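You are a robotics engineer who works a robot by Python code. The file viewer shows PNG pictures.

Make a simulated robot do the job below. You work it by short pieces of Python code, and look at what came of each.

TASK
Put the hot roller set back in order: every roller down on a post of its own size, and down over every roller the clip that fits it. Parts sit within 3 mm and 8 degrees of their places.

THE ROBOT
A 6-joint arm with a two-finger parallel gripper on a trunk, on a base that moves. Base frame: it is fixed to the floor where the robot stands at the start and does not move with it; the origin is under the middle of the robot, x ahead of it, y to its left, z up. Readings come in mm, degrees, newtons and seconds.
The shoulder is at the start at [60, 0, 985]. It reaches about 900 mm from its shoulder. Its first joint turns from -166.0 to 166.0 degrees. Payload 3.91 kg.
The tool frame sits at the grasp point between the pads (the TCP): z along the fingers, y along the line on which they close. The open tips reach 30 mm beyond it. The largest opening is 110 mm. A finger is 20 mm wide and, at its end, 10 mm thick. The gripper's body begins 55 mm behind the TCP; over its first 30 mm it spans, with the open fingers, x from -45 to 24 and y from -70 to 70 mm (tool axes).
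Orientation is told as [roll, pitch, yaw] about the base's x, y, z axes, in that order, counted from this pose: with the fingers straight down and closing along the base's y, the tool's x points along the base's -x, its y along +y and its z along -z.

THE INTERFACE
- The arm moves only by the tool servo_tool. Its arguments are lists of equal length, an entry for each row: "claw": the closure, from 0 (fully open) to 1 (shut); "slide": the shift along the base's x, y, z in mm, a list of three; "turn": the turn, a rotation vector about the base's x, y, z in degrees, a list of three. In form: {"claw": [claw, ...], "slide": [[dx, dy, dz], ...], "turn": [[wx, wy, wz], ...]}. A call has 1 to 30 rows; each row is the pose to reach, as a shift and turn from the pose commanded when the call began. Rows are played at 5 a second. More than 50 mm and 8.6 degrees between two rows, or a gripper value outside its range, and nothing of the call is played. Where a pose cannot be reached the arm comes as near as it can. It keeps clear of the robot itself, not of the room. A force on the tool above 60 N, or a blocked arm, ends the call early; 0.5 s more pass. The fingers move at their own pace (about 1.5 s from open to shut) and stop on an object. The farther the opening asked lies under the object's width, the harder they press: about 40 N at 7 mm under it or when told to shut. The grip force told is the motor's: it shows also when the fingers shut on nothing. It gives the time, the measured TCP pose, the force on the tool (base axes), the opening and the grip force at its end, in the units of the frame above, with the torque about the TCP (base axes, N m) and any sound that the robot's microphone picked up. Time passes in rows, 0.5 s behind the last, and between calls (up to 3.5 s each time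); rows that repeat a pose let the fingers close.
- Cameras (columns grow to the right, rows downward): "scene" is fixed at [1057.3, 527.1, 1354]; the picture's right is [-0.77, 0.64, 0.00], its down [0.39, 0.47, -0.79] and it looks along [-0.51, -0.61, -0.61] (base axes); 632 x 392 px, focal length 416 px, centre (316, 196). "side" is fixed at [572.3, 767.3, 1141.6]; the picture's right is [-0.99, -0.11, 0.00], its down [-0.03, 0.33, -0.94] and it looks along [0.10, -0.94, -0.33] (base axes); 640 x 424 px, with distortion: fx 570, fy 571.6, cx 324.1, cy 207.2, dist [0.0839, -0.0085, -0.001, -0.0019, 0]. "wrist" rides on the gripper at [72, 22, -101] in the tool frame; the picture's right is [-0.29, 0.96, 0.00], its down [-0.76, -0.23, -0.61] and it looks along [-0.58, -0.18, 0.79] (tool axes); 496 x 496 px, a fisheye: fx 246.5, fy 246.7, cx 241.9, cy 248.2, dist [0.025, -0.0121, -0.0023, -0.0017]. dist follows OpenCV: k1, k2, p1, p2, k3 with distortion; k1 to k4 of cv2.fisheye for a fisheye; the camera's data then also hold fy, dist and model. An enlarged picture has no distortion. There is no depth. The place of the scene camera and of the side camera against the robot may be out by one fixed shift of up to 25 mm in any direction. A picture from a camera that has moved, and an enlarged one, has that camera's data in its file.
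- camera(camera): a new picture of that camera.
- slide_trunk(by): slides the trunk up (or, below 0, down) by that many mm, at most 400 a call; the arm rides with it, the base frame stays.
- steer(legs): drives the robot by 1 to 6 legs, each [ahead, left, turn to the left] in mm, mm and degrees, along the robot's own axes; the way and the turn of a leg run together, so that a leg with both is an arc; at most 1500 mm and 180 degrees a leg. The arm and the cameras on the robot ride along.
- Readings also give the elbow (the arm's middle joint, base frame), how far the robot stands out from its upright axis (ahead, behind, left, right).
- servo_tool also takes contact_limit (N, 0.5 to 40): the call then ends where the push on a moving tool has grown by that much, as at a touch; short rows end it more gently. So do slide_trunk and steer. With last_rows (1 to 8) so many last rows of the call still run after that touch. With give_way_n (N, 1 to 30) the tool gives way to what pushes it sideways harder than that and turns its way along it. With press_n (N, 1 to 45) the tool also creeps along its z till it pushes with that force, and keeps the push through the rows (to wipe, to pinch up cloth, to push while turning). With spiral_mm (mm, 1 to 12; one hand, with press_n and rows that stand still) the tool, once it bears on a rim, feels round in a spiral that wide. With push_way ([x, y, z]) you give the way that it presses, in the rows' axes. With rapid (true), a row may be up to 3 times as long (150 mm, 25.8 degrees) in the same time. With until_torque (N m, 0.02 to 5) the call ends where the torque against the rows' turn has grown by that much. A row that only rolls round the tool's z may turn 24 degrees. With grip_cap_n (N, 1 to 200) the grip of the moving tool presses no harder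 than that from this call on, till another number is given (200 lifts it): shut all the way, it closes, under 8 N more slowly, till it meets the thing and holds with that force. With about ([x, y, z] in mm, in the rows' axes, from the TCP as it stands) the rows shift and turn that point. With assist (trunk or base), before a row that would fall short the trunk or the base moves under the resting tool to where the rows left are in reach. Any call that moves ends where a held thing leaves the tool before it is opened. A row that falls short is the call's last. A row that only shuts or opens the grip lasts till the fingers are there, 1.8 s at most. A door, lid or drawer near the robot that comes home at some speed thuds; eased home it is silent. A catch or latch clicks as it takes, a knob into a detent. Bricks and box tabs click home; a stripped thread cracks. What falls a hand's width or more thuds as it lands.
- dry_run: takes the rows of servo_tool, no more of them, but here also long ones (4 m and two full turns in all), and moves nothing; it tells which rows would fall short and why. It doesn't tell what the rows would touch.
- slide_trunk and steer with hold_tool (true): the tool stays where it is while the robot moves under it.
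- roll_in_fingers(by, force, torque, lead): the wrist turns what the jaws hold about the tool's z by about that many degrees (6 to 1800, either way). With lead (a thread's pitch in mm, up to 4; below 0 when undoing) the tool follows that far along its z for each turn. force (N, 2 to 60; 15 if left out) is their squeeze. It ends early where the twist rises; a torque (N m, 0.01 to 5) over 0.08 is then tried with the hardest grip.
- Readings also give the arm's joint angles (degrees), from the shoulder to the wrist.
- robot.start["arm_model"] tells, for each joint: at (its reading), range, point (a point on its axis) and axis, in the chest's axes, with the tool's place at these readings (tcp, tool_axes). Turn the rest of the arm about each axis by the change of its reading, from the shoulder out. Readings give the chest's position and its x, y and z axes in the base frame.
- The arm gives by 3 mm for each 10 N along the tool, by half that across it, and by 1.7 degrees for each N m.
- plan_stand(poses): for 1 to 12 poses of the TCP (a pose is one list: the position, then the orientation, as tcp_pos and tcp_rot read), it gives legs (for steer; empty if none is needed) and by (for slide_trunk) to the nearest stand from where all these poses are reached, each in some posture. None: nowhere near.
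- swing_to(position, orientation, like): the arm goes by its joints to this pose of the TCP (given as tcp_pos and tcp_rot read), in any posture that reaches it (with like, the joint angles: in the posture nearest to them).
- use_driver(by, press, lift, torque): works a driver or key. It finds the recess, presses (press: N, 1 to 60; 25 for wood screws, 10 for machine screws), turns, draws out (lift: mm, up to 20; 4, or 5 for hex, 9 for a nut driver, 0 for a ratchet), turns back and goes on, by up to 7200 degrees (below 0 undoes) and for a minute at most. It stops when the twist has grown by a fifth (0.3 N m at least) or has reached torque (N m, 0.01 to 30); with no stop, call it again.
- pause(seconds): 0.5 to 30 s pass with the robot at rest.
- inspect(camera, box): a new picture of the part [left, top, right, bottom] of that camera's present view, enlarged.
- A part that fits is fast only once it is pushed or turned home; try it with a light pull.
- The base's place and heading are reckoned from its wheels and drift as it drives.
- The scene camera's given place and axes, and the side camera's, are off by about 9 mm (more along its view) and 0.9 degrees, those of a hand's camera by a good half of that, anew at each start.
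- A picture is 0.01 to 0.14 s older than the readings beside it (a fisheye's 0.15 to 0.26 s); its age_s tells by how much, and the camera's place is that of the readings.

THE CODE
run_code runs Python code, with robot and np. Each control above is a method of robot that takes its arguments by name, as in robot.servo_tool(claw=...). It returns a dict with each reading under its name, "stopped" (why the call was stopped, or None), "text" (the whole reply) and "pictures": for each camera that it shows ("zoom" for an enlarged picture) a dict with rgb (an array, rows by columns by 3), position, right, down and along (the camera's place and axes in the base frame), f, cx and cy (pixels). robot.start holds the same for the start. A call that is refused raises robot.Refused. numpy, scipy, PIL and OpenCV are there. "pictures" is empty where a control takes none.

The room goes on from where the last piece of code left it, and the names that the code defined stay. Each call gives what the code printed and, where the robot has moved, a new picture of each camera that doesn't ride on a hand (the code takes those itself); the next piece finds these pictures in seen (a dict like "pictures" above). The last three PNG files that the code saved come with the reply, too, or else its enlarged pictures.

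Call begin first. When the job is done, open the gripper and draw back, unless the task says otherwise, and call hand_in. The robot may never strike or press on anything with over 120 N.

Request:
begin()

```text
The code runs in /workdir/runs/start0.
time_s: 0.0
tcp_pos: [398.7, -199.0, 1064.6]
tcp_rot: [0.0, 0.0, 0.0]
force: [-0.3, -0.5, 0.1]
torque: [0.01, 0.01, 0.0]
finger_gap: 109.7
finger_force: 0.1
joint angles: [30.5, 14.8, 0.0, 82.9, 0.0, 82.3, -30.4]
elbow: [116.8, -30.2, 1345.0]
trunk travel left (down, up): [-425.0, 165.0]
robot x, y, heading: [1.3, 0.6, -0.1]
stands out: [452.0, 296.0, 296.0, 296.0]
chest position: [-0.9, -0.0, 984.7]
chest axes: [[1.0, 0.0, -0.0004], [0.0, 1.0, -0.0001], [0.0004, 0.0001, 1.0]]
at 0 s; pictures: scene, side
```

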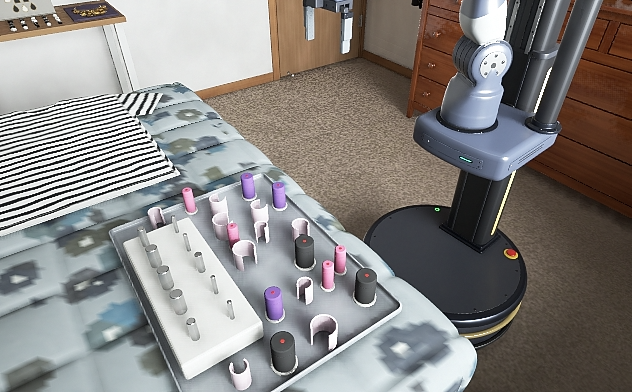

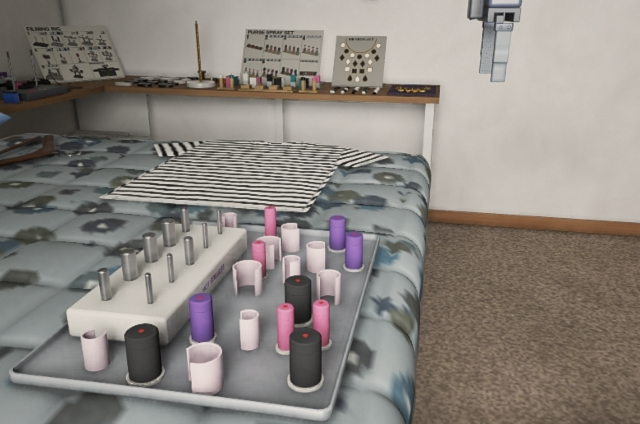

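```python
print(robot.start.keys())
print(robot.start['arm_model'])
for k,v in robot.start['pictures'].items():
    print(k,{a:b for a,b in v.items() if a!='rgb'})
r=robot.inspect(camera='scene',box=[100,160,420,392])
print({a:b for a,b in r['pictures']['zoom'].items() if a!='rgb'}, r['pictures']['zoom']['rgb'].shape)
r=robot.inspect(camera='side',box=[0,180,400,424])
r=robot.camera(camera='wrist')
print(r['text'])
print({a:b for a,b in r['pictures']['wrist'].items() if a!='rgb'})
```

```text
dict_keys(['stopped', 'text', 'time_s', 'tcp_pos', 'tcp_rot', 'force', 'torque', 'finger_gap', 'finger_force', 'joint angles', 'elbow', 'trunk travel left (down, up)', 'robot x, y, heading', 'stands out', 'chest position', 'chest axes', 'pictures', 'arm_model'])
{'at': [30.46, 14.77, 0.0, 82.95, -0.01, 82.28, -30.42], 'range': [[-164.0, 164.0], [-84.0, 118.0], [0.0, 0.0], [2.0, 152.0], [-164.0, 164.0], [-115.0, 115.0], [-172.0, 172.0]], 'point': [[59.7, -0.1, -165.4], [59.6, -0.1, 0.2], [83.6, -14.2, 105.8], [114.5, -32.4, 359.8], [202.9, -84.4, 315.7], [398.1, -199.2, 285.1], [398.1, -199.2, 215.1]], 'axis': [[0.0004, 0.0001, -1.0], [0.507, 0.862, 0.0002], [0.0, 0.0, 0.0], [0.507, 0.862, 0.0002], [0.8542, -0.5024, -0.134], [0.5069, 0.862, 0.0001], [0.0004, -0.0002, -1.0]], 'slides': [False, False, False, False, False, False, False], 'tcp': [398.1, -199.2, 80.1], 'tool_axes': [[-1.0, 0.0008, -0.0004], [0.0008, 1.0, -0.0002], [0.0004, -0.0002, -1.0]]}
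scene {'position': array([1057.3,  527.1, 1354. ]), 'right': array([-0.7684,  0.6399,  0.    ]), 'down': array([ 0.3928,  0.4717, -0.7895]), 'along': array([-0.5052, -0.6066, -0.6138]), 'f': 416.1, 'cx': 316.0, 'cy': 196.0, 'age_s': 0.069}
wrist {'position': array([ 326.7, -177.1, 1166.9]), 'right': array([ 2.911e-01,  9.566e-01, -5.000e-04]), 'down': array([ 0.7594, -0.2308,  0.6084]), 'along': array([ 0.5819, -0.1775, -0.7936]), 'f': 246.5, 'cx': 241.9, 'cy': 248.2, 'fy': 246.7, 'dist': array([ 0.025 , -0.0121, -0.0023, -0.0017]), 'model': 'fisheye', 'age_s': 0.221}
side {'position': array([ 572.3,  767.3, 1141.6]), 'right': array([-0.9944, -0.1058,  0.    ]), 'down': array([-0.0349,  0.3282, -0.944 ]), 'along': array([ 0.0998, -0.9387, -0.33  ]), 'f': 570.0, 'cx': 324.1, 'cy': 207.2, 'fy': 571.6, 'dist': array([ 0.0839, -0.0085, -0.001 , -0.0019,  0.    ]), 'model': 'radial', 'age_s': 0.124}
{'position': array([1057.3,  527.1, 1354. ]), 'right': array([-0.7684,  0.6399,  0.    ]), 'down': array([ 0.3928,  0.4717, -0.7895]), 'along': array([-0.5052, -0.6066, -0.6138]), 'f': 703.1, 'cx': 410.6, 'cy': 60.8, 'age_s': 0.069} (392, 632, 3)
taken
{'position': array([ 326.7, -177.1, 1166.9]), 'right': array([ 2.911e-01,  9.566e-01, -5.000e-04]), 'down': array([ 0.7594, -0.2308,  0.6084]), 'along': array([ 0.5819, -0.1775, -0.7936]), 'f': 246.5, 'cx': 241.9, 'cy': 248.2, 'fy': 246.7, 'dist': array([ 0.025 , -0.0121, -0.0023, -0.0017]), 'model': 'fisheye', 'age_s': 0.221}
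at 0 s; pictures: 002_zoom.png, 003_zoom.png
```

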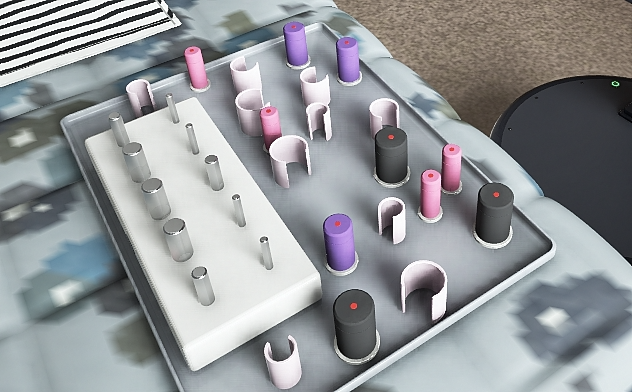

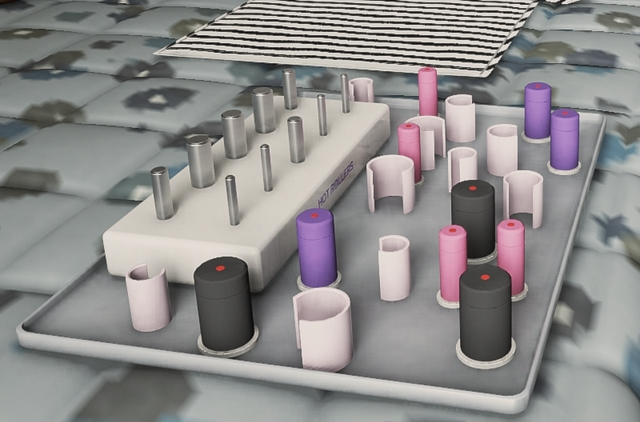

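```python
import cv2, json
from PIL import Image
from scipy.spatial.transform import Rotation as Rot
np.set_printoptions(precision=2,suppress=True,linewidth=160)
def camR(c): return np.array([c['right'],c['down'],c['along']],float).T
def ray(c,uv):
    uv=np.array(uv,float).reshape(-1,1,2)
    K=np.array([[c['f'],0,c['cx']],[0,c.get('fy',c['f']),c['cy']],[0,0,1]])
    m=c.get('model')
    if m=='fisheye': n=cv2.fisheye.undistortPoints(uv,K,np.array(c['dist'],float)).reshape(-1,2)
    elif m=='radial': n=cv2.undistortPoints(uv,K,np.array(c['dist'],float)).reshape(-1,2)
    else: n=(uv.reshape(-1,2)-[c['cx'],c['cy']])/[c['f'],c.get('fy',c['f'])]
    d=np.c_[n,np.ones(len(n))]@camR(c).T
    d/=np.linalg.norm(d,axis=1)[:,None]
    return d if len(d)>1 else d[0]
def proj(c,P):
    P=np.array(P,float).reshape(-1,3)
    q=(P-c['position'])@camR(c)
    m=c.get('model'); fy=c.get('fy',c['f'])
    if m=='fisheye':
        r=np.hypot(q[:,0],q[:,1]); th=np.arctan2(r,q[:,2]); k=c['dist']
        td=th*(1+k[0]*th**2+k[1]*th**4+k[2]*th**6+k[3]*th**8)
        n=q[:,:2]*(td/np.maximum(r,1e-9))[:,None]
    else:
        n=q[:,:2]/q[:,2:]
        if m=='radial':
            k1,k2,p1,p2,k3=c['dist']; x,y=n.T; r2=x*x+y*y; g=1+k1*r2+k2*r2**2+k3*r2**3
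            n=np.c_[x*g+2*p1*x*y+p2*(r2+2*x*x), y*g+p1*(r2+2*y*y)+2*p2*x*y]
    return n*[c['f'],fy]+[c['cx'],c['cy']]
def tri(obs):
    A=np.zeros((3,3));b=np.zeros(3)
    for c,uv in obs:
        d=ray(c,uv);M=np.eye(3)-np.outer(d,d);A+=M;b+=M@c['position']
    p=np.linalg.solve(A,b)
    return p,[float(np.linalg.norm(np.cross(ray(c,uv),p-c['position']))) for c,uv in obs]
def onz(c,uv,z):
    d=ray(c,uv); 
    return c['position']+d*((z-c['position'][2])/d[...,2])[...,None]
Z1=robot.inspect(camera='scene',box=[100,160,420,392])['pictures']['zoom']
Z2=robot.inspect(camera='side',box=[0,180,400,424])['pictures']['zoom']
pts={'K1':((353,306),(220,268)),'K2':((496,195),(485,277)),'K3':((391,137),(474,188)),'V1':((338,224),(315,216)),'V2':((294,27),(537,86)),'V3':((347,42),(566,113)),
'P1':((193,50),(428,70)),'P2':((269,110),(409,126)),'P3':((431,175),(453,230)),'P4':((451,149),(511,224)),'postM':((199,272),(159,169)),'postS':((264,239),(230,177)),'postfar':((114,116),(290,71)),'traycorner':((555,250),(523,400))}
for k,(a,b) in pts.items(): print(k,*tri([(Z1,a),(Z2,b)]))
W=robot.camera(camera='wrist')['pictures']['wrist']
Image.fromarray(W['rgb']).resize((992,992),Image.LANCZOS).save('w.png')
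```

```text
K1 [854.22 199.86 775.24] [5.801656237363156, 5.801656237363297]
K2 [658.09 192.35 777.18] [4.132625785962106, 4.132625785962047]
K3 [687.61  47.83 774.57] [4.164221509822374, 4.164221509822444]
V1 [809.68 112.46 774.26] [5.083628607920056, 5.083628607920051]
V2 [ 654.39 -218.15  773.33] [2.760736044031834, 2.7607360440319297]
V3 [ 617.28 -139.37  773.61] [2.7798348265579578, 2.7798348265578117]
P1 [ 789.21 -264.81  770.69] [3.4266861683813628, 3.426686168381381]
P2 [773.78 -86.92 773.21] [3.5509884487728116, 3.5509884487728973]
P3 [692.6  125.35 776.39] [3.845374032695781, 3.845374032695582]
P4 [648.11 109.63 775.98] [3.5441243510315985, 3.5441243510316425]
postM [951.15  91.15 798.36] [6.4175865571223465, 6.417586557122526]
postS [885.53  97.62 798.03] [5.505627477528385, 5.505627477528556]
postfar [ 928.62 -177.1   793.17] [5.670870029725973, 5.670870029725883]
traycorner [625.45 256.08 722.41] [5.955084718645059, 5.955084718645225]
at 0 s; pictures: w.png
```

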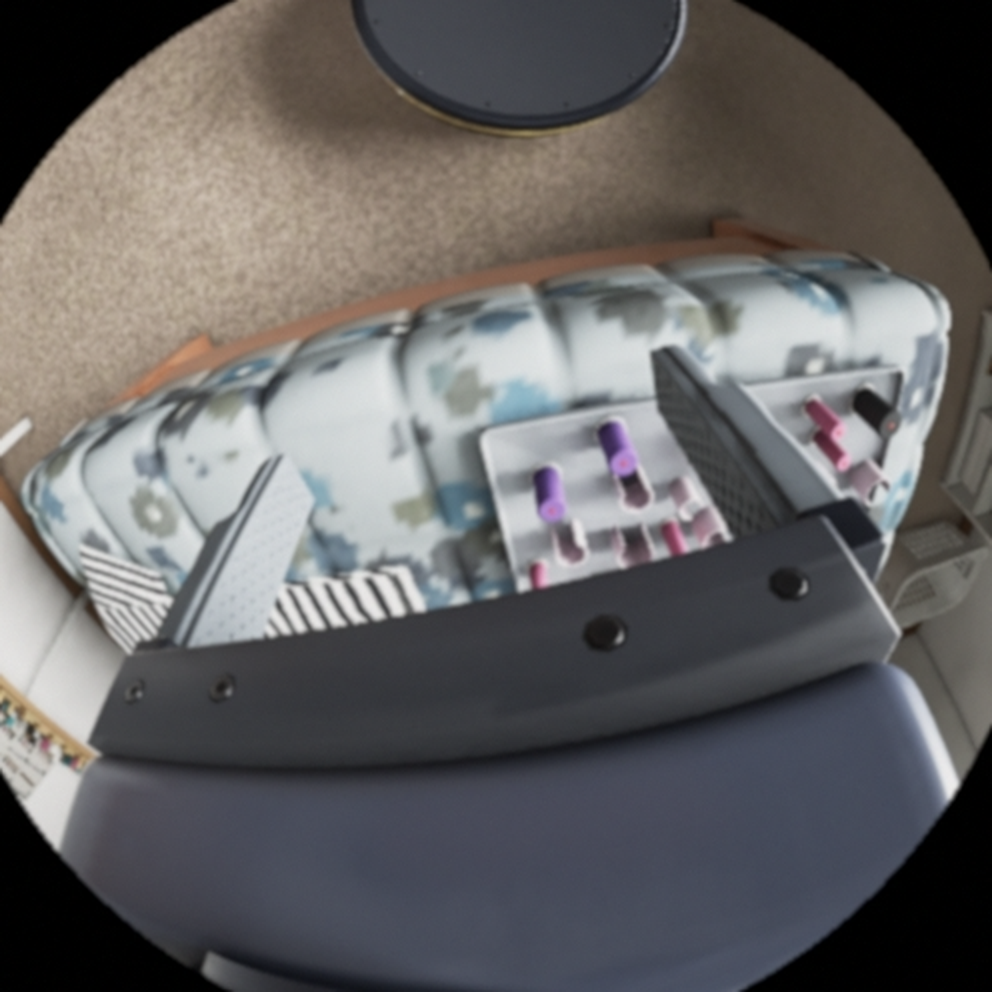

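```python
poses=[[955,95,800,0,0,0],[930,-180,800,0,0,0],[955,95,900,0,0,0],[930,-180,900,0,0,0],[615,-140,750,0,0,0],[655,195,750,0,0,0],[900,190,750,0,0,0],[860,-270,750,0,0,0]]
r=robot.plan_stand(poses=poses);print(r['text'])
for uv in [(250,135),(150,165),(100,187),(350,122)]:
    print(uv,[onz(W,uv,z) for z in (0,200,300,400)])
for uv in [(250,146),(150,172),(350,131)]:
    print(uv,[onz(W,uv,z) for z in (500,600,700)])
S=robot.start['pictures']['scene'];D=robot.start['pictures']['side']
for uv in [(300,187),(400,280),(470,340),(200,95)]:
    print(uv,[onz(S,uv,z) for z in (600,650,700)])
for uv in [(430,180),(418,300),(412,420)]:
    print(uv,[onz(D,uv,z) for z in (600,650,700)])
z=robot.inspect(camera='wrist',box=[100,20,420,240])
```

```text
legs: None
by: None
(250, 135) [array([ 560.42, -209.54,    0.  ]), array([ 520.36, -203.98,  200.  ]), array([ 500.33, -201.2 ,  300.  ]), array([ 480.3 , -198.42,  400.  ])]
(150, 165) [array([ 539.85, -728.73,    0.  ]), array([ 503.32, -634.18,  200.  ]), array([ 485.05, -586.91,  300.  ]), array([ 466.79, -539.64,  400.  ])]
(100, 187) [array([  537.79, -1073.38,     0.  ]), array([ 501.61, -919.76,  200.  ]), array([ 483.52, -842.95,  300.  ]), array([ 465.43, -766.14,  400.  ])]
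(350, 122) [array([605.14, 278.38,   0.  ]), array([557.41, 200.31, 200.  ]), array([533.55, 161.28, 300.  ]), array([509.69, 122.25, 400.  ])]
(250, 146) [array([ 489.91, -204.27,  500.  ]), array([ 465.44, -200.2 ,  600.  ]), array([ 440.96, -196.12,  700.  ])]
(150, 172) [array([ 468.24, -502.15,  500.  ]), array([ 447.02, -453.41,  600.  ]), array([ 425.79, -404.67,  700.  ])]
(350, 131) [array([511.62,  79.35, 500.  ]), array([483.89,  40.9 , 600.  ]), array([456.16,   2.44, 700.  ])]
(300, 187) [array([ 445.55, -283.36,  600.  ]), array([ 486.11, -229.62,  650.  ]), array([ 526.68, -175.87,  700.  ])]
(400, 280) [array([490.69, 154.38, 600.  ]), array([528.26, 179.1 , 650.  ]), array([565.84, 203.82, 700.  ])]
(470, 340) [array([501.67, 351.54, 600.  ]), array([538.52, 363.18, 650.  ]), array([575.36, 374.83, 700.  ])]
(200, 95) [array([  367.3 , -1079.41,   600.  ]), array([ 413.06, -972.88,  650.  ]), array([ 458.81, -866.35,  700.  ])]
(430, 180) [array([  414.86, -1081.97,   600.  ]), array([ 429.4 , -911.25,  650.  ]), array([ 443.93, -740.52,  700.  ])]
(418, 300) [array([ 494.68, -245.68,  600.  ]), array([ 501.84, -152.17,  650.  ]), array([509.01, -58.65, 700.  ])]
(412, 420) [array([520.42, 100.55, 600.  ]), array([525.21, 162.1 , 650.  ]), array([530.  , 223.66, 700.  ])]
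at 0 s; pictures: scene, side, 009_zoom.png
```

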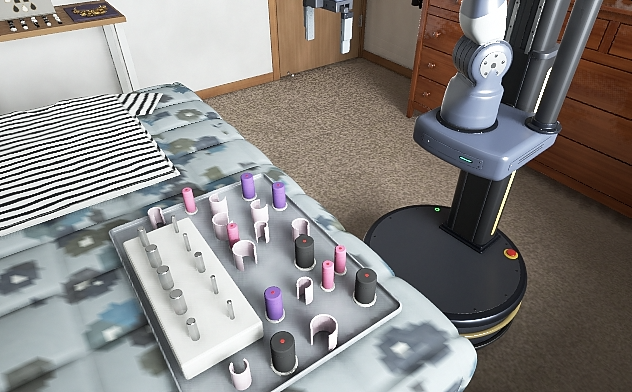

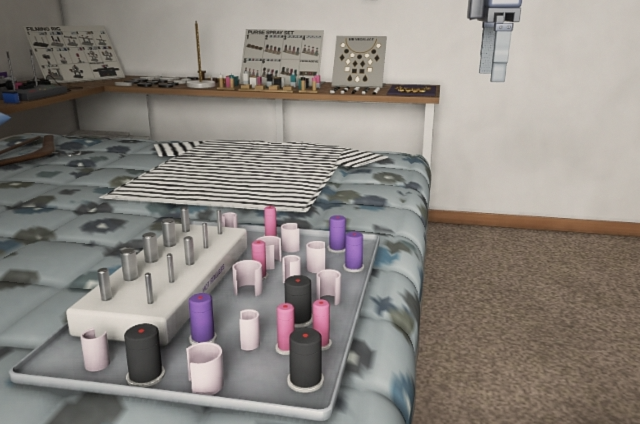

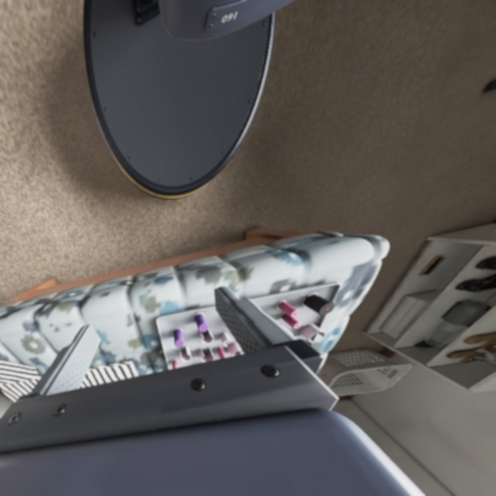

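```python
AM=robot.start['arm_model']
def fk(q):
    p=np.array(AM['tcp'],float); Rm=np.array(AM['tool_axes'],float).T
    for i in range(6,-1,-1):
        if i==2: continue
        r=Rot.from_rotvec(np.array(AM['axis'][i])*np.radians(q[i]-AM['at'][i])).as_matrix()
        o=np.array(AM['point'][i]); p=o+r@(p-o); Rm=r@Rm
    return p,Rm
for e in (2,5,10,15,20,25,30,40,50):
    q=list(AM['at']); q[3]=e
    r=Rot.from_rotvec(np.array(AM['axis'][3])*np.radians(e-AM['at'][3])).as_matrix()
    o=np.array(AM['point'][3]); w=o+r@(np.array(AM['point'][5])-o)
    print(e,np.linalg.norm(w-np.array(AM['point'][1])))
for P in ([[955,95,800,0,0,0]],[[955,95,800,0,0,0],[930,-180,800,0,0,0]],[[955,95,800,0,-15,0],[930,-180,800,0,-15,0]],[[890,95,800,0,0,0],[870,-180,800,0,0,0]]):
    print(P,robot.plan_stand(poses=P)['text'])
R0=np.diag([-1.,1,-1])
def rpy2R(rpy): return Rot.from_euler('xyz',rpy,degrees=True).as_matrix()@R0
def R2rpy(Rm): return Rot.from_matrix(Rm@R0.T).as_euler('xyz',degrees=True)
r=robot.dry_run(claw=[0]*4,slide=[[0,199,0],[300,199,-100],[340,199,-260],[380,199,-260]],turn=[[0,0,0]]*4);print(r['text'])
z=robot.inspect(camera='scene',box=[340,180,560,392])
```

```text
2 698.8752164202392
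5 696.7495635011978
10 692.1481512737251
15 686.2312659908549
20 679.0102291169031
25 670.4988602383044
30 660.7134524471335
40 637.3978829086934
50 609.2421395407655
[[955, 95, 800, 0, 0, 0]] legs: [[825.0, 675.0, 0.0], [0.0, 0.0, -15.0]]
by: 0.0
[[955, 95, 800, 0, 0, 0], [930, -180, 800, 0, 0, 0]] legs: None
by: None
[[955, 95, 800, 0, -15, 0], [930, -180, 800, 0, -15, 0]] legs: [[225.0, 75.0, 0.0]]
by: 0.0
[[890, 95, 800, 0, 0, 0], [870, -180, 800, 0, 0, 0]] legs: [[225.0, 75.0, 0.0]]
by: 0.0
would fall short: row 4 (row 4: joint 3 at its end (1 is at the shoulder); short by 19.0 mm and 0.0 degrees; no clear posture reaches the last pose from here; it does with the base 100.0 mm ahead and 0.0 to the left; it does with the tool turned by [21.0, -21.0, 0.0] degrees about the base axes; with assist the robot looks for a place from which the rows are in reach)
at 0 s; pictures: scene, side, 016_zoom.png
```

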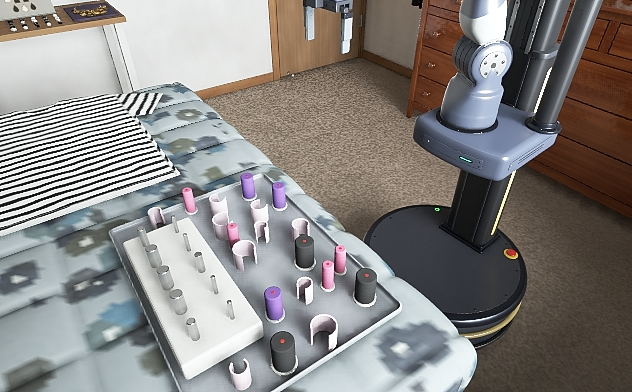

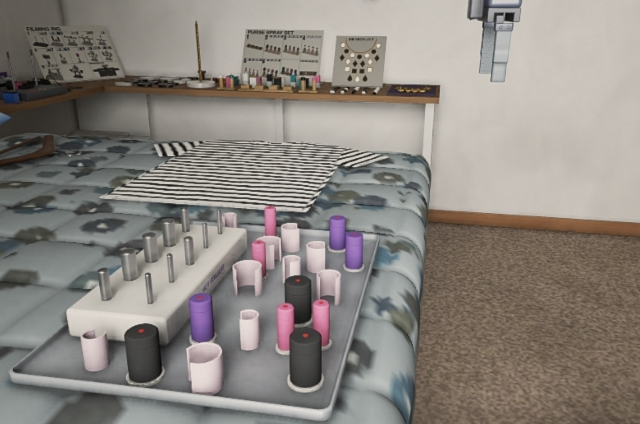

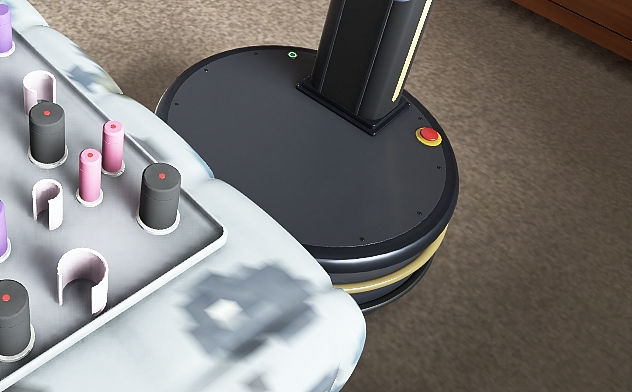

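```python
class St: pass
s=St(); s.r=robot.start; s.P=np.array(s.r['tcp_pos'],float); s.R=rpy2R(s.r['tcp_rot']); s.claw=0.0
def upd(r,sync=False):
    s.r=r
    if sync or r.get('stopped'):
        s.P=np.array(r['tcp_pos'],float); s.R=rpy2R(r['tcp_rot'])
def meas(): return np.array(s.r['tcp_pos'],float), rpy2R(s.r['tcp_rot'])
def rep(tag=''):
    r=s.r;P,Rm=meas()
    print(tag,'t=%.0f'%r['time_s'],'pos',P,'rot',r['tcp_rot'],'err',P-s.P,'rerr',np.degrees(Rot.from_matrix(Rm@s.R.T).as_rotvec()),'F',r['force'],'gap',r['finger_gap'],'gf',r['finger_force'],'STOP:%s'%r['stopped'] if r.get('stopped') else '', [ (k,r[k]) for k in r if 'sound' in k or 'heard' in k])
def rows_to(way,step=40,astep=7.5,ease=True):
    # way: list of (P,R); returns absolute rows
    out=[];P0,Ra=s.P,s.R
    for P1,Rb in way:
        P1=np.array(P1,float); Rb=Ra if Rb is None else Rb
        rv=Rot.from_matrix(Rb@Ra.T).as_rotvec()
        n=max(1,int(np.ceil(max(np.linalg.norm(P1-P0)/step,np.degrees(np.linalg.norm(rv))/astep))))
        for i in range(1,n+1):
            t=i/n; out.append((P0+(P1-P0)*t,Rot.from_rotvec(rv*t).as_matrix()@Ra))
        P0,Ra=P1,Rb
    return out
def play(rows,claw=None,dry=False,**kw):
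    if claw is not None and not dry: s.claw=float(claw)
    while rows:
        ch,rows=rows[:30],rows[30:]
        a=dict(claw=[s.claw]*len(ch),slide=[(p-s.P).tolist() for p,_ in ch],turn=[np.degrees(Rot.from_matrix(r@s.R.T).as_rotvec()).tolist() for _,r in ch])
        if dry: return robot.dry_run(**a)
        r=robot.servo_tool(**a,**kw)
        s.P,s.R=ch[-1][0].copy(),ch[-1][1].copy(); upd(r)
        if r['stopped']: print('STOPPED',r['stopped']); break
    return s.r
def goto(P,Rm=None,claw=None,step=40,astep=7.5,hold=0,**kw):
    rows=rows_to([(P,Rm)],step,astep); rows+= [rows[-1]]*hold
    return play(rows,claw,**kw)
def dry(way):
    ch=[(np.array(p,float),r) for p,r in way]
    return robot.dry_run(claw=[s.claw]*len(ch),slide=[(p-s.P).tolist() for p,_ in ch],turn=[np.degrees(Rot.from_matrix(r@s.R.T).as_rotvec()).tolist() for _,r in ch])['text']
def cam(name='wrist'):
    c=robot.camera(camera=name)['pictures'][name]; c['tcp']=meas(); return c
def zoom(name,box):
    c=robot.inspect(camera=name,box=[int(round(x)) for x in box])['pictures']['zoom']; c['tcp']=meas(); return c
def save(c,fn,k=2):
    im=c['rgb'] if isinstance(c,dict) else c
    Image.fromarray(im).resize((int(im.shape[1]*k),int(im.shape[0]*k)),Image.LANCZOS).save(fn)
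print(dry([([340,-300,700],R0)]))
goto([340,-300,1000]);rep()
goto([340,-300,700]);rep()
print(s.r['text'])
W2=cam();save(W2,'w.png')
```

```text
every row is in reach
 t=1 pos [ 338.  -301.5  998.8] rot [0.0, 0.0, 0.0] err [-2.  -1.5 -1.2] rerr [0. 0. 0.] F [0.4, -0.6, 1.0] gap 109.7 gf 0.1  []
 t=4 pos [ 341.5 -298.7  699.1] rot [0.0, 0.0, 0.0] err [ 1.5  1.3 -0.9] rerr [0. 0. 0.] F [-0.1, 0.0, 0.0] gap 109.7 gf 0.1  []
time_s: 3.9
tcp_pos: [341.5, -298.7, 699.1]
tcp_rot: [0.0, 0.0, 0.0]
force: [-0.1, 0.0, 0.0]
torque: [-0.01, -0.02, -0.01]
finger_gap: 109.7
finger_force: 0.1
joint angles: [46.9, 55.2, 0.0, 97.3, -0.1, 27.4, -46.8]
elbow: [252.6, -206.4, 1214.9]
joints allow a turn about the tool's z of: [220.0, -120.0]
trunk travel left (down, up): [-425.0, 165.0]
robot x, y, heading: [1.3, 0.6, -0.1]
stands out: [400.0, 296.0, 296.0, 370.0]
chest position: [-0.8, -0.5, 984.7]
chest axes: [[1.0, 0.0, -0.0005], [0.0, 1.0, 0.0004], [0.0005, -0.0004, 1.0]]
at 4 s; pictures: scene, side, w.png
```

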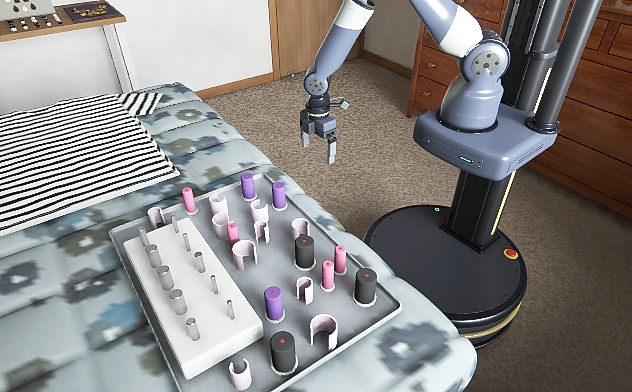

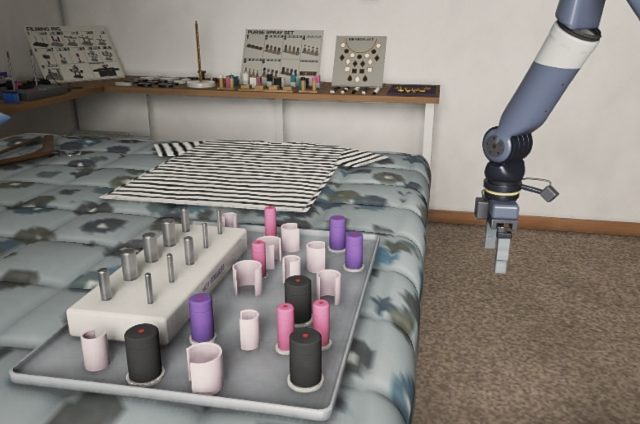

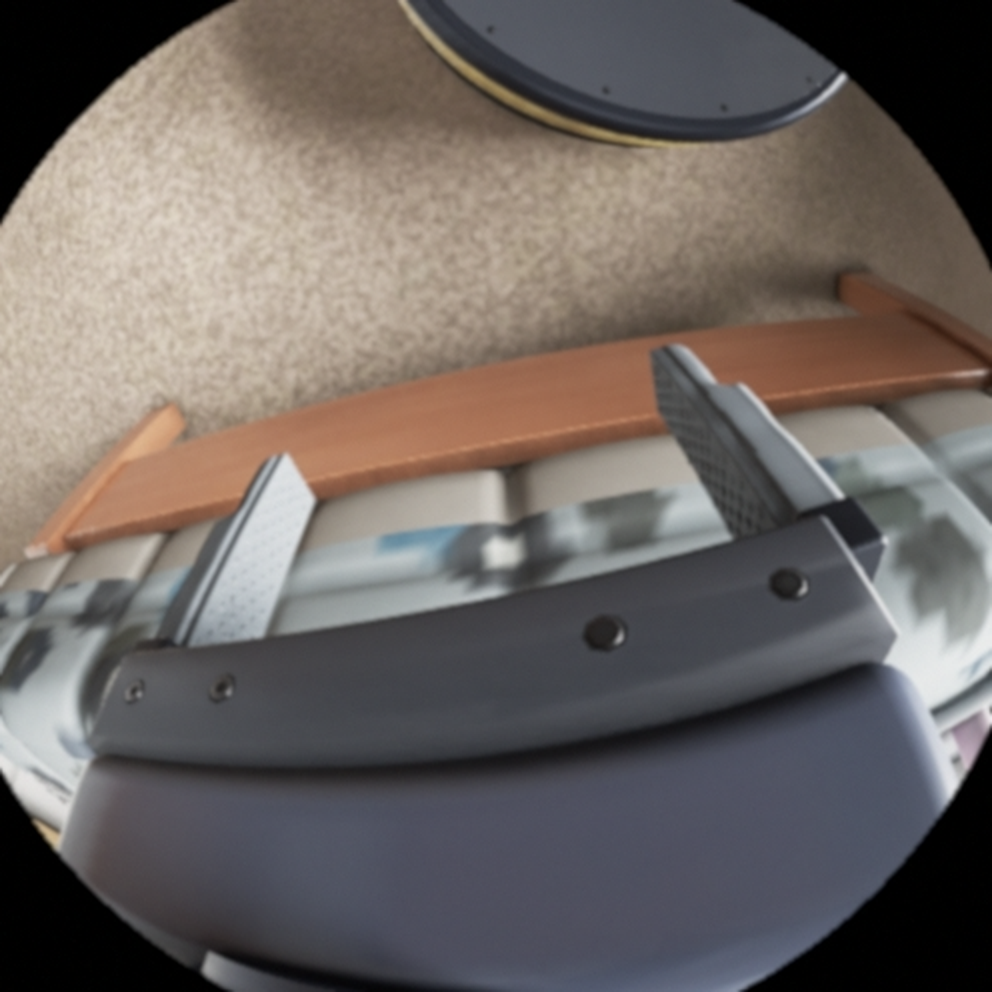

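```python
def plane_line(c,uvs):
    d=ray(c,np.array(uvs)/2.0); n=np.linalg.svd(d)[2][-1]; return n,n@c['position']
n1,d1=plane_line(W,[(212,352),(300,318),(400,288),(500,265),(600,249),(712,238)])
n2,d2=plane_line(W2,[(190,442),(300,411),(400,384),(500,361),(600,343),(720,328),(850,316)])
for y in (-600,-300,0,100,300):
    A=np.array([[n1[0],n1[2]],[n2[0],n2[2]]]);b=np.array([d1-n1[1]*y,d2-n2[1]*y]);print(y,np.linalg.solve(A,b))
print(tri([(W,(713/2,222/2)),(W2,(838/2,276/2))]),tri([(W,(733/2,218/2)),(W2,(865/2,271/2))]))
print(onz(W2,(838/2,276/2),0),onz(W2,(865/2,271/2),0),onz(W2,(170/2,403/2),0),onz(W2,(186/2,421/2),0))
print(onz(W,(713/2,222/2),0),onz(W,(733/2,218/2),0))
for uv in [(500,445),(600,423),(800,388),(350,475)]:
    print([onz(W2,np.array(uv)/2,z) for z in (300,350,400,450)])
```

```text
-600 [478.55 219.13]
-300 [502.09 216.96]
0 [525.64 214.79]
100 [533.48 214.06]
300 [549.18 212.61]
(array([555.44, 321.64,  -0.13]), [0.34699247617855417, 0.34699247617841616]) (array([542.8 , 362.39,  34.26]), [3.705275191761026, 3.7052751917608524])
[555.08 321.7    0.  ] [551.46 392.59   0.  ] [ 440.4  -997.11    0.  ] [ 490.26 -984.73    0.  ]
[555.72 321.43   0.  ] [552.83 377.16   0.  ]
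[array([ 568.15, -348.05,  300.  ]), array([ 538.38, -341.04,  350.  ]), array([ 508.61, -334.03,  400.  ]), array([ 478.84, -327.03,  450.  ])]
[array([ 572.09, -226.92,  300.  ]), array([ 541.92, -232.01,  350.  ]), array([ 511.76, -237.1 ,  400.  ]), array([ 481.6 , -242.19,  450.  ])]
[array([587.88,  40.11, 300.  ]), array([556.14,   8.35, 350.  ]), array([524.4 , -23.41, 400.  ]), array([492.66, -55.18, 450.  ])]
[array([ 554.15, -540.79,  300.  ]), array([ 525.78, -514.54,  350.  ]), array([ 497.41, -488.28,  400.  ]), array([ 469.04, -462.02,  450.  ])]
at 4 s; pictures: none, as the robot has not moved
```

```python
goto([340,-300,1000]);goto([400,-100,1000]);rep()
r=robot.steer(legs=[[0,17,0],[0,0,-4.5],[175,0,0]]);upd(r,True);print(r['text'])
W3=cam();save(W3,'w.png')
```

```text
t=8 pos [ 399.8  -98.3 1000. ] rot [-0.2, 0.2, -0.1] err [-0.2  1.7  0. ] rerr [-0.2  0.2 -0.1] F [-0.8, -0.2, -0.1] gap 109.7 gf 0.0  []
time_s: 10.7
tcp_pos: [571.2, -128.1, 998.9]
tcp_rot: [0.0, 0.1, -4.6]
force: [-0.2, 0.3, 0.4]
torque: [-0.02, 0.0, 0.01]
finger_gap: 109.7
finger_force: 0.1
joint angles: [16.3, 12.3, 0.0, 97.5, 0.0, 70.3, -16.2]
elbow: [286.5, -19.0, 1345.8]
trunk travel left (down, up): [-425.0, 165.0]
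robot x, y, heading: [179.1, 4.3, -4.7]
stands out: [448.0, 296.0, 296.0, 296.0]
chest position: [179.5, 3.2, 983.8]
chest axes: [[0.997, -0.078, 0.0002], [0.078, 0.997, -0.0003], [-0.0002, 0.0003, 1.0]]
at 11 s; pictures: scene, side, w.png
```

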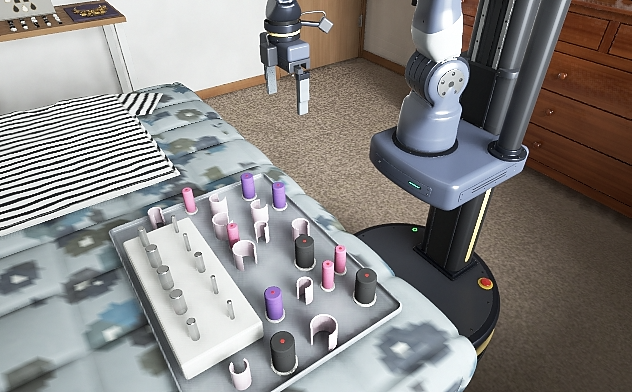

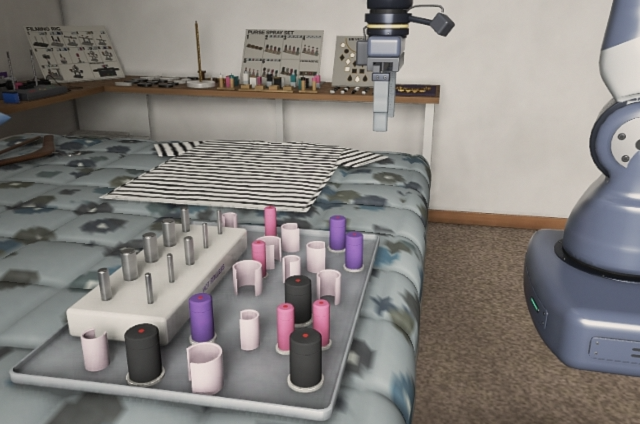

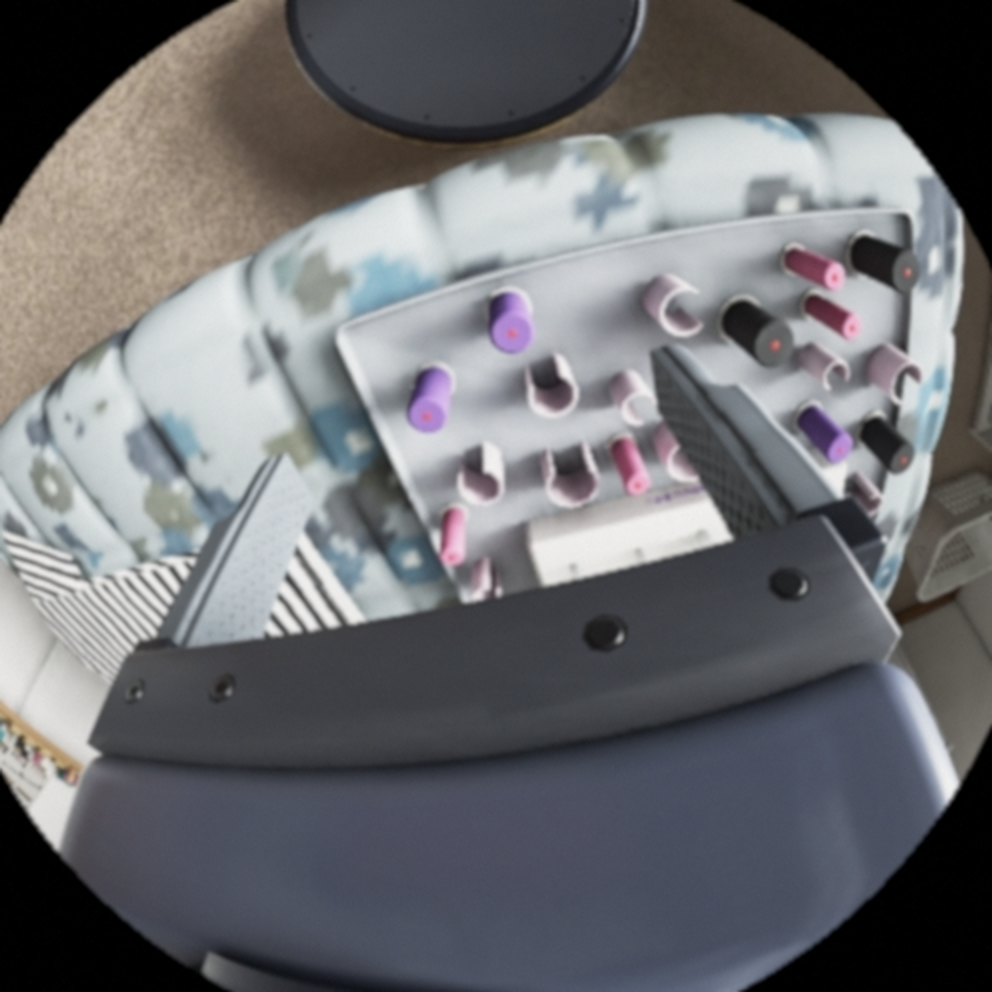

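```python
print(dry([([490,-260,900],rpy2R([0,0,-4.7]))]))
goto([490,-260,900],rpy2R([0,0,-4.7]));rep()
W4=cam();save(W4,'w.png')
c=zoom('wrist',[230,80,400,250])
def mark(c,P,fn,k=2,col=(255,0,0)):
    im=cv2.resize(c['rgb'],None,fx=k,fy=k,interpolation=cv2.INTER_CUBIC).copy()
    for u,v in proj(c,P): 
        if abs(u)<5000 and abs(v)<5000: cv2.circle(im,(int((u+.5)*k),int((v+.5)*k)),2,col,-1)
    Image.fromarray(im).save(fn)
th=np.radians(np.arange(-60,60,3))
mark(c,np.r_[[[525.6+.0785*y,y,215] for y in range(-300,300,20)],np.c_[179+296*np.cos(th),4+296*np.sin(th),th*0+200]],'m.png')
```

```text
every row is in reach
 t=12 pos [ 489.9 -259.   900.1] rot [0.1, 0.1, -4.6] err [-0.1  1.   0.1] rerr [0.11 0.09 0.1 ] F [0.1, 0.4, 0.1] gap 109.7 gf 0.1  []
at 12 s; pictures: scene, side, w.png, m.png
```

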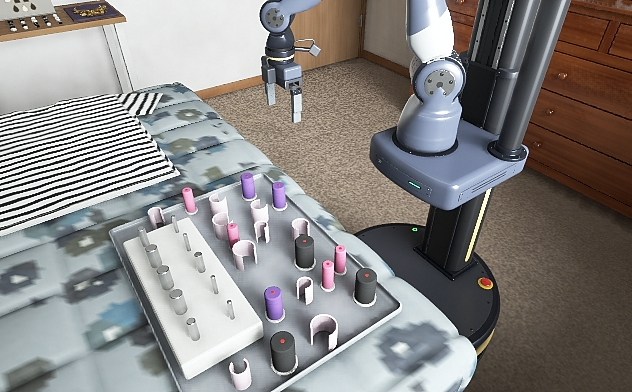

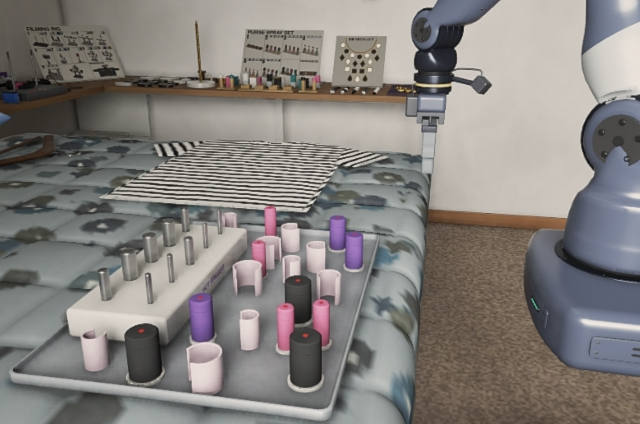

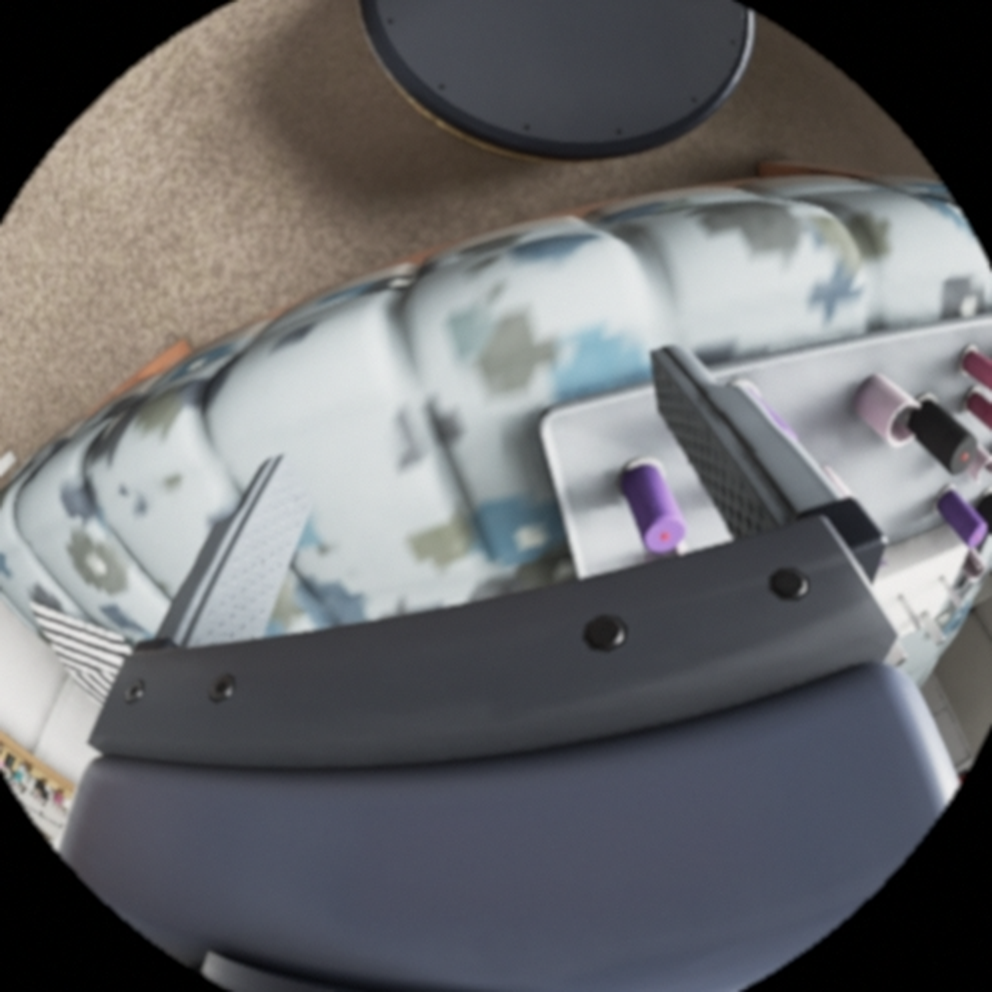

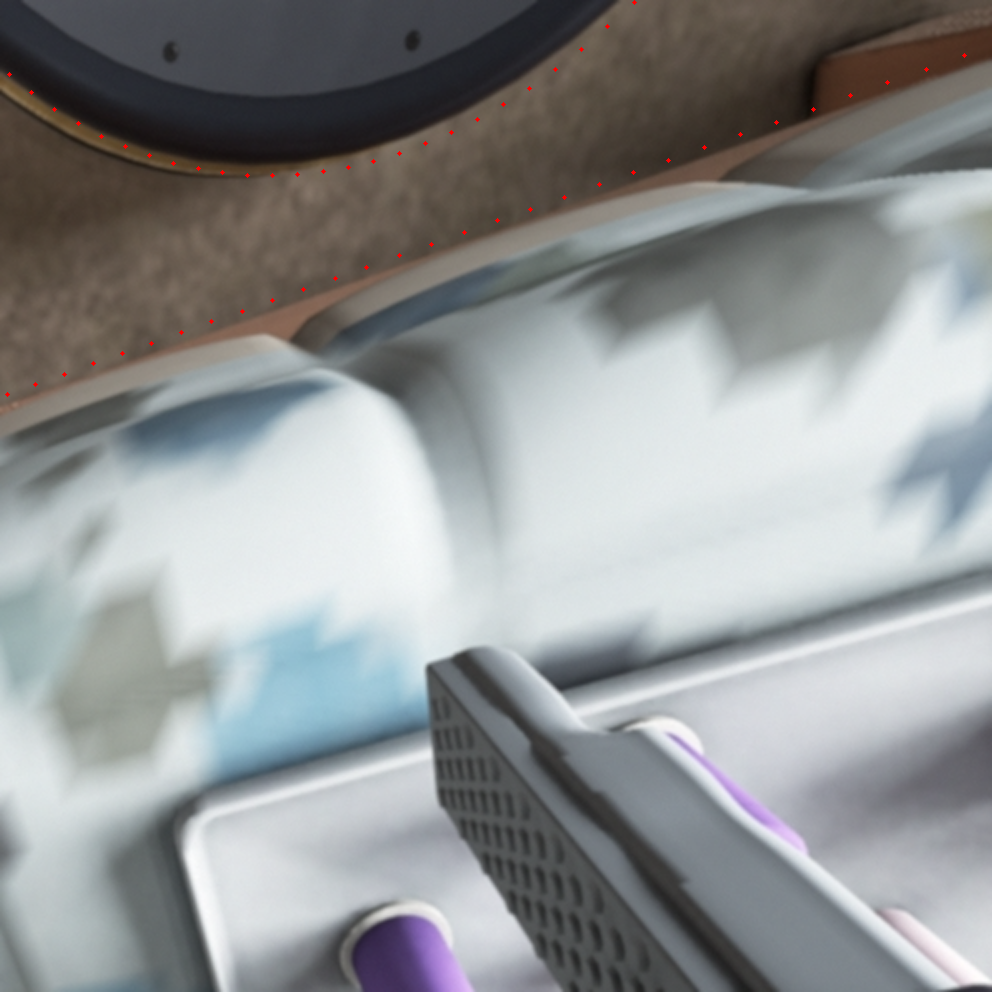

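```python
r=robot.steer(legs=[[38,8,0]]);upd(r,True);print(r['text'])
goto(s.P+[-38,0,0]);rep()
c=zoom('wrist',[230,80,400,250])
x0,y0,h0=s.r['robot x, y, heading']
mark(c,np.r_[[[525.6+.0785*y,y,215] for y in range(-300,300,20)],np.c_[x0+296*np.cos(th),y0+296*np.sin(th),th*0+200]],'m.png')
```

```text
time_s: 13.2
tcp_pos: [527.8, -253.2, 901.0]
tcp_rot: [0.0, 0.1, -4.6]
force: [-0.8, 0.5, -0.7]
torque: [0.01, 0.0, 0.01]
finger_gap: 109.7
finger_force: 0.0
joint angles: [41.4, 22.1, 0.0, 105.0, 0.0, 52.8, -41.3]
elbow: [355.0, -73.7, 1334.1]
trunk travel left (down, up): [-425.0, 165.0]
robot x, y, heading: [211.9, 7.8, -4.2]
stands out: [388.0, 296.0, 296.0, 307.0]
chest position: [219.7, 8.5, 984.0]
chest axes: [[0.997, -0.0778, -0.0004], [0.0778, 0.997, 0.0001], [0.0004, -0.0001, 1.0]]
 t=14 pos [ 490.3 -251.6  899.6] rot [0.0, 0.0, -4.6] err [ 0.5  1.6 -1.4] rerr [-0.01 -0.1   0.  ] F [0.2, -0.1, -0.4] gap 109.7 gf 0.0  []
at 14 s; pictures: scene, side, m.png
```

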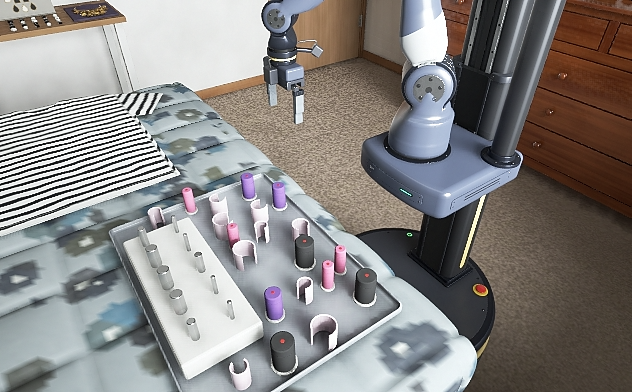

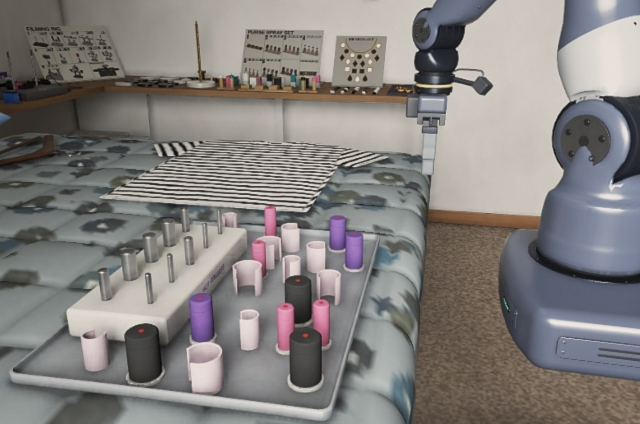

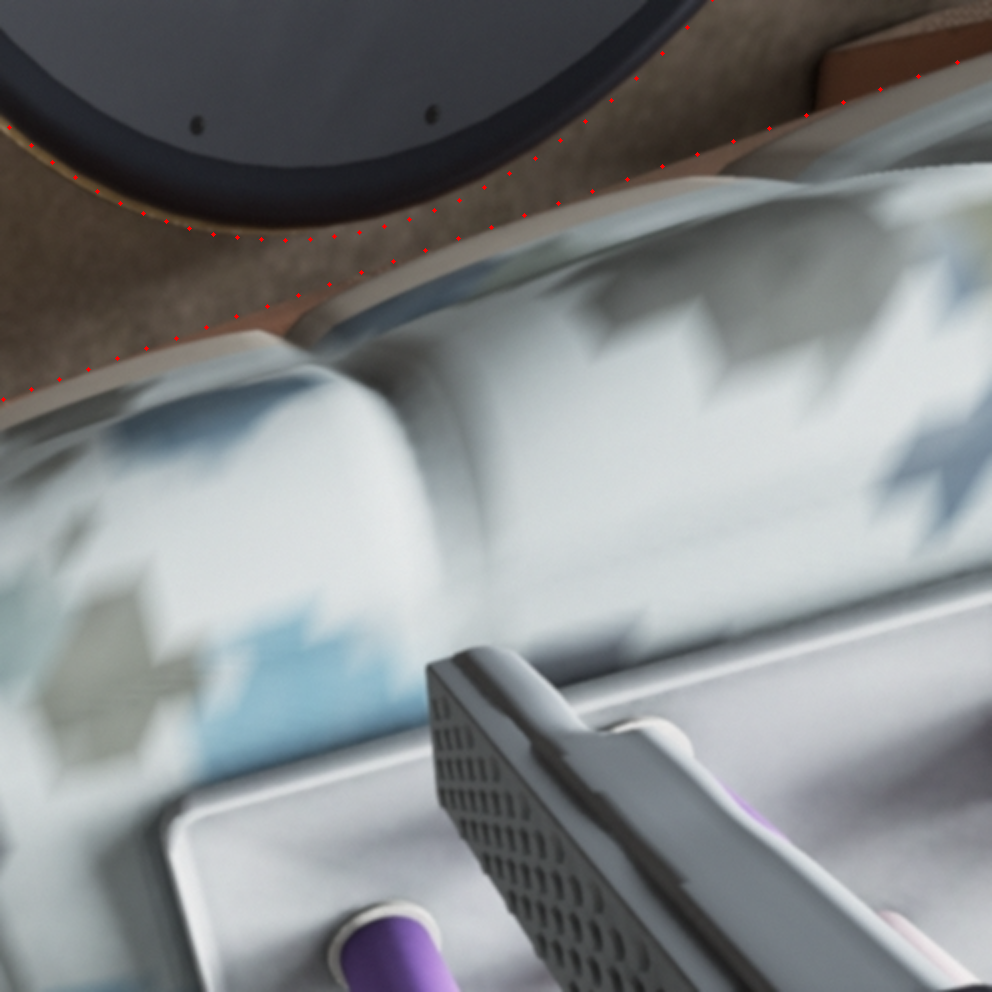

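```python
import time
print({a:b for a,b in c.items() if a!='rgb'})
def Ry(yaw,pitch=0): return rpy2R([0,pitch,yaw])
goto([560,-200,960]);
VIEWS=[]
def view():
    t=time.time();c=cam();c['cmd']=(s.P.copy(),s.R.copy());c['q']=s.r['joint angles'];c['chest']=(s.r['chest position'],s.r['chest axes']);VIEWS.append(c);return c
t=time.time()
goto([720,-120,900],Ry(0),hold=2);rep();c=view();save(c,'a.png')
print(time.time()-t)
goto([760,90,900],Ry(0),hold=2);rep();c=view();save(c,'b.png')
goto([900,-40,920],Ry(0),hold=2);rep();c=view();save(c,'c.png')
print(time.time()-t)
```

```text
{'position': array([ 419.8, -225.2, 1002.4]), 'right': array([0.37, 0.93, 0.  ]), 'down': array([ 0.74, -0.29,  0.61]), 'along': array([ 0.57, -0.22, -0.79]), 'f': 507.1, 'cx': 30.8, 'cy': 491.6, 'age_s': 0.223, 'tcp': (array([ 490.3, -251.6,  899.6]), array([[-1.  ,  0.08,  0.  ],
       [ 0.08,  1.  ,  0.  ],
       [ 0.  ,  0.  , -1.  ]]))}
 t=17 pos [ 718.2 -119.9  899.7] rot [0.1, 0.1, -0.1] err [-1.8  0.1 -0.3] rerr [ 0.1  0.1 -0.1] F [0.8, 0.8, 0.4] gap 109.7 gf 0.1  []
2.101069211959839
 t=19 pos [761.   91.5 900.1] rot [0.0, 0.1, -0.1] err [1.  1.5 0.1] rerr [ 0.   0.1 -0.1] F [-0.7, -1.1, 0.1] gap 109.7 gf 0.0  []
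 t=20 pos [900.8 -41.3 921. ] rot [0.1, 0.2, 0.0] err [ 0.8 -1.3  1. ] rerr [ 0.1  0.2 -0. ] F [-0.2, -0.3, -0.1] gap 109.7 gf 0.1  []
6.196346044540405
at 20 s; pictures: scene, side, a.png, b.png, c.png
```

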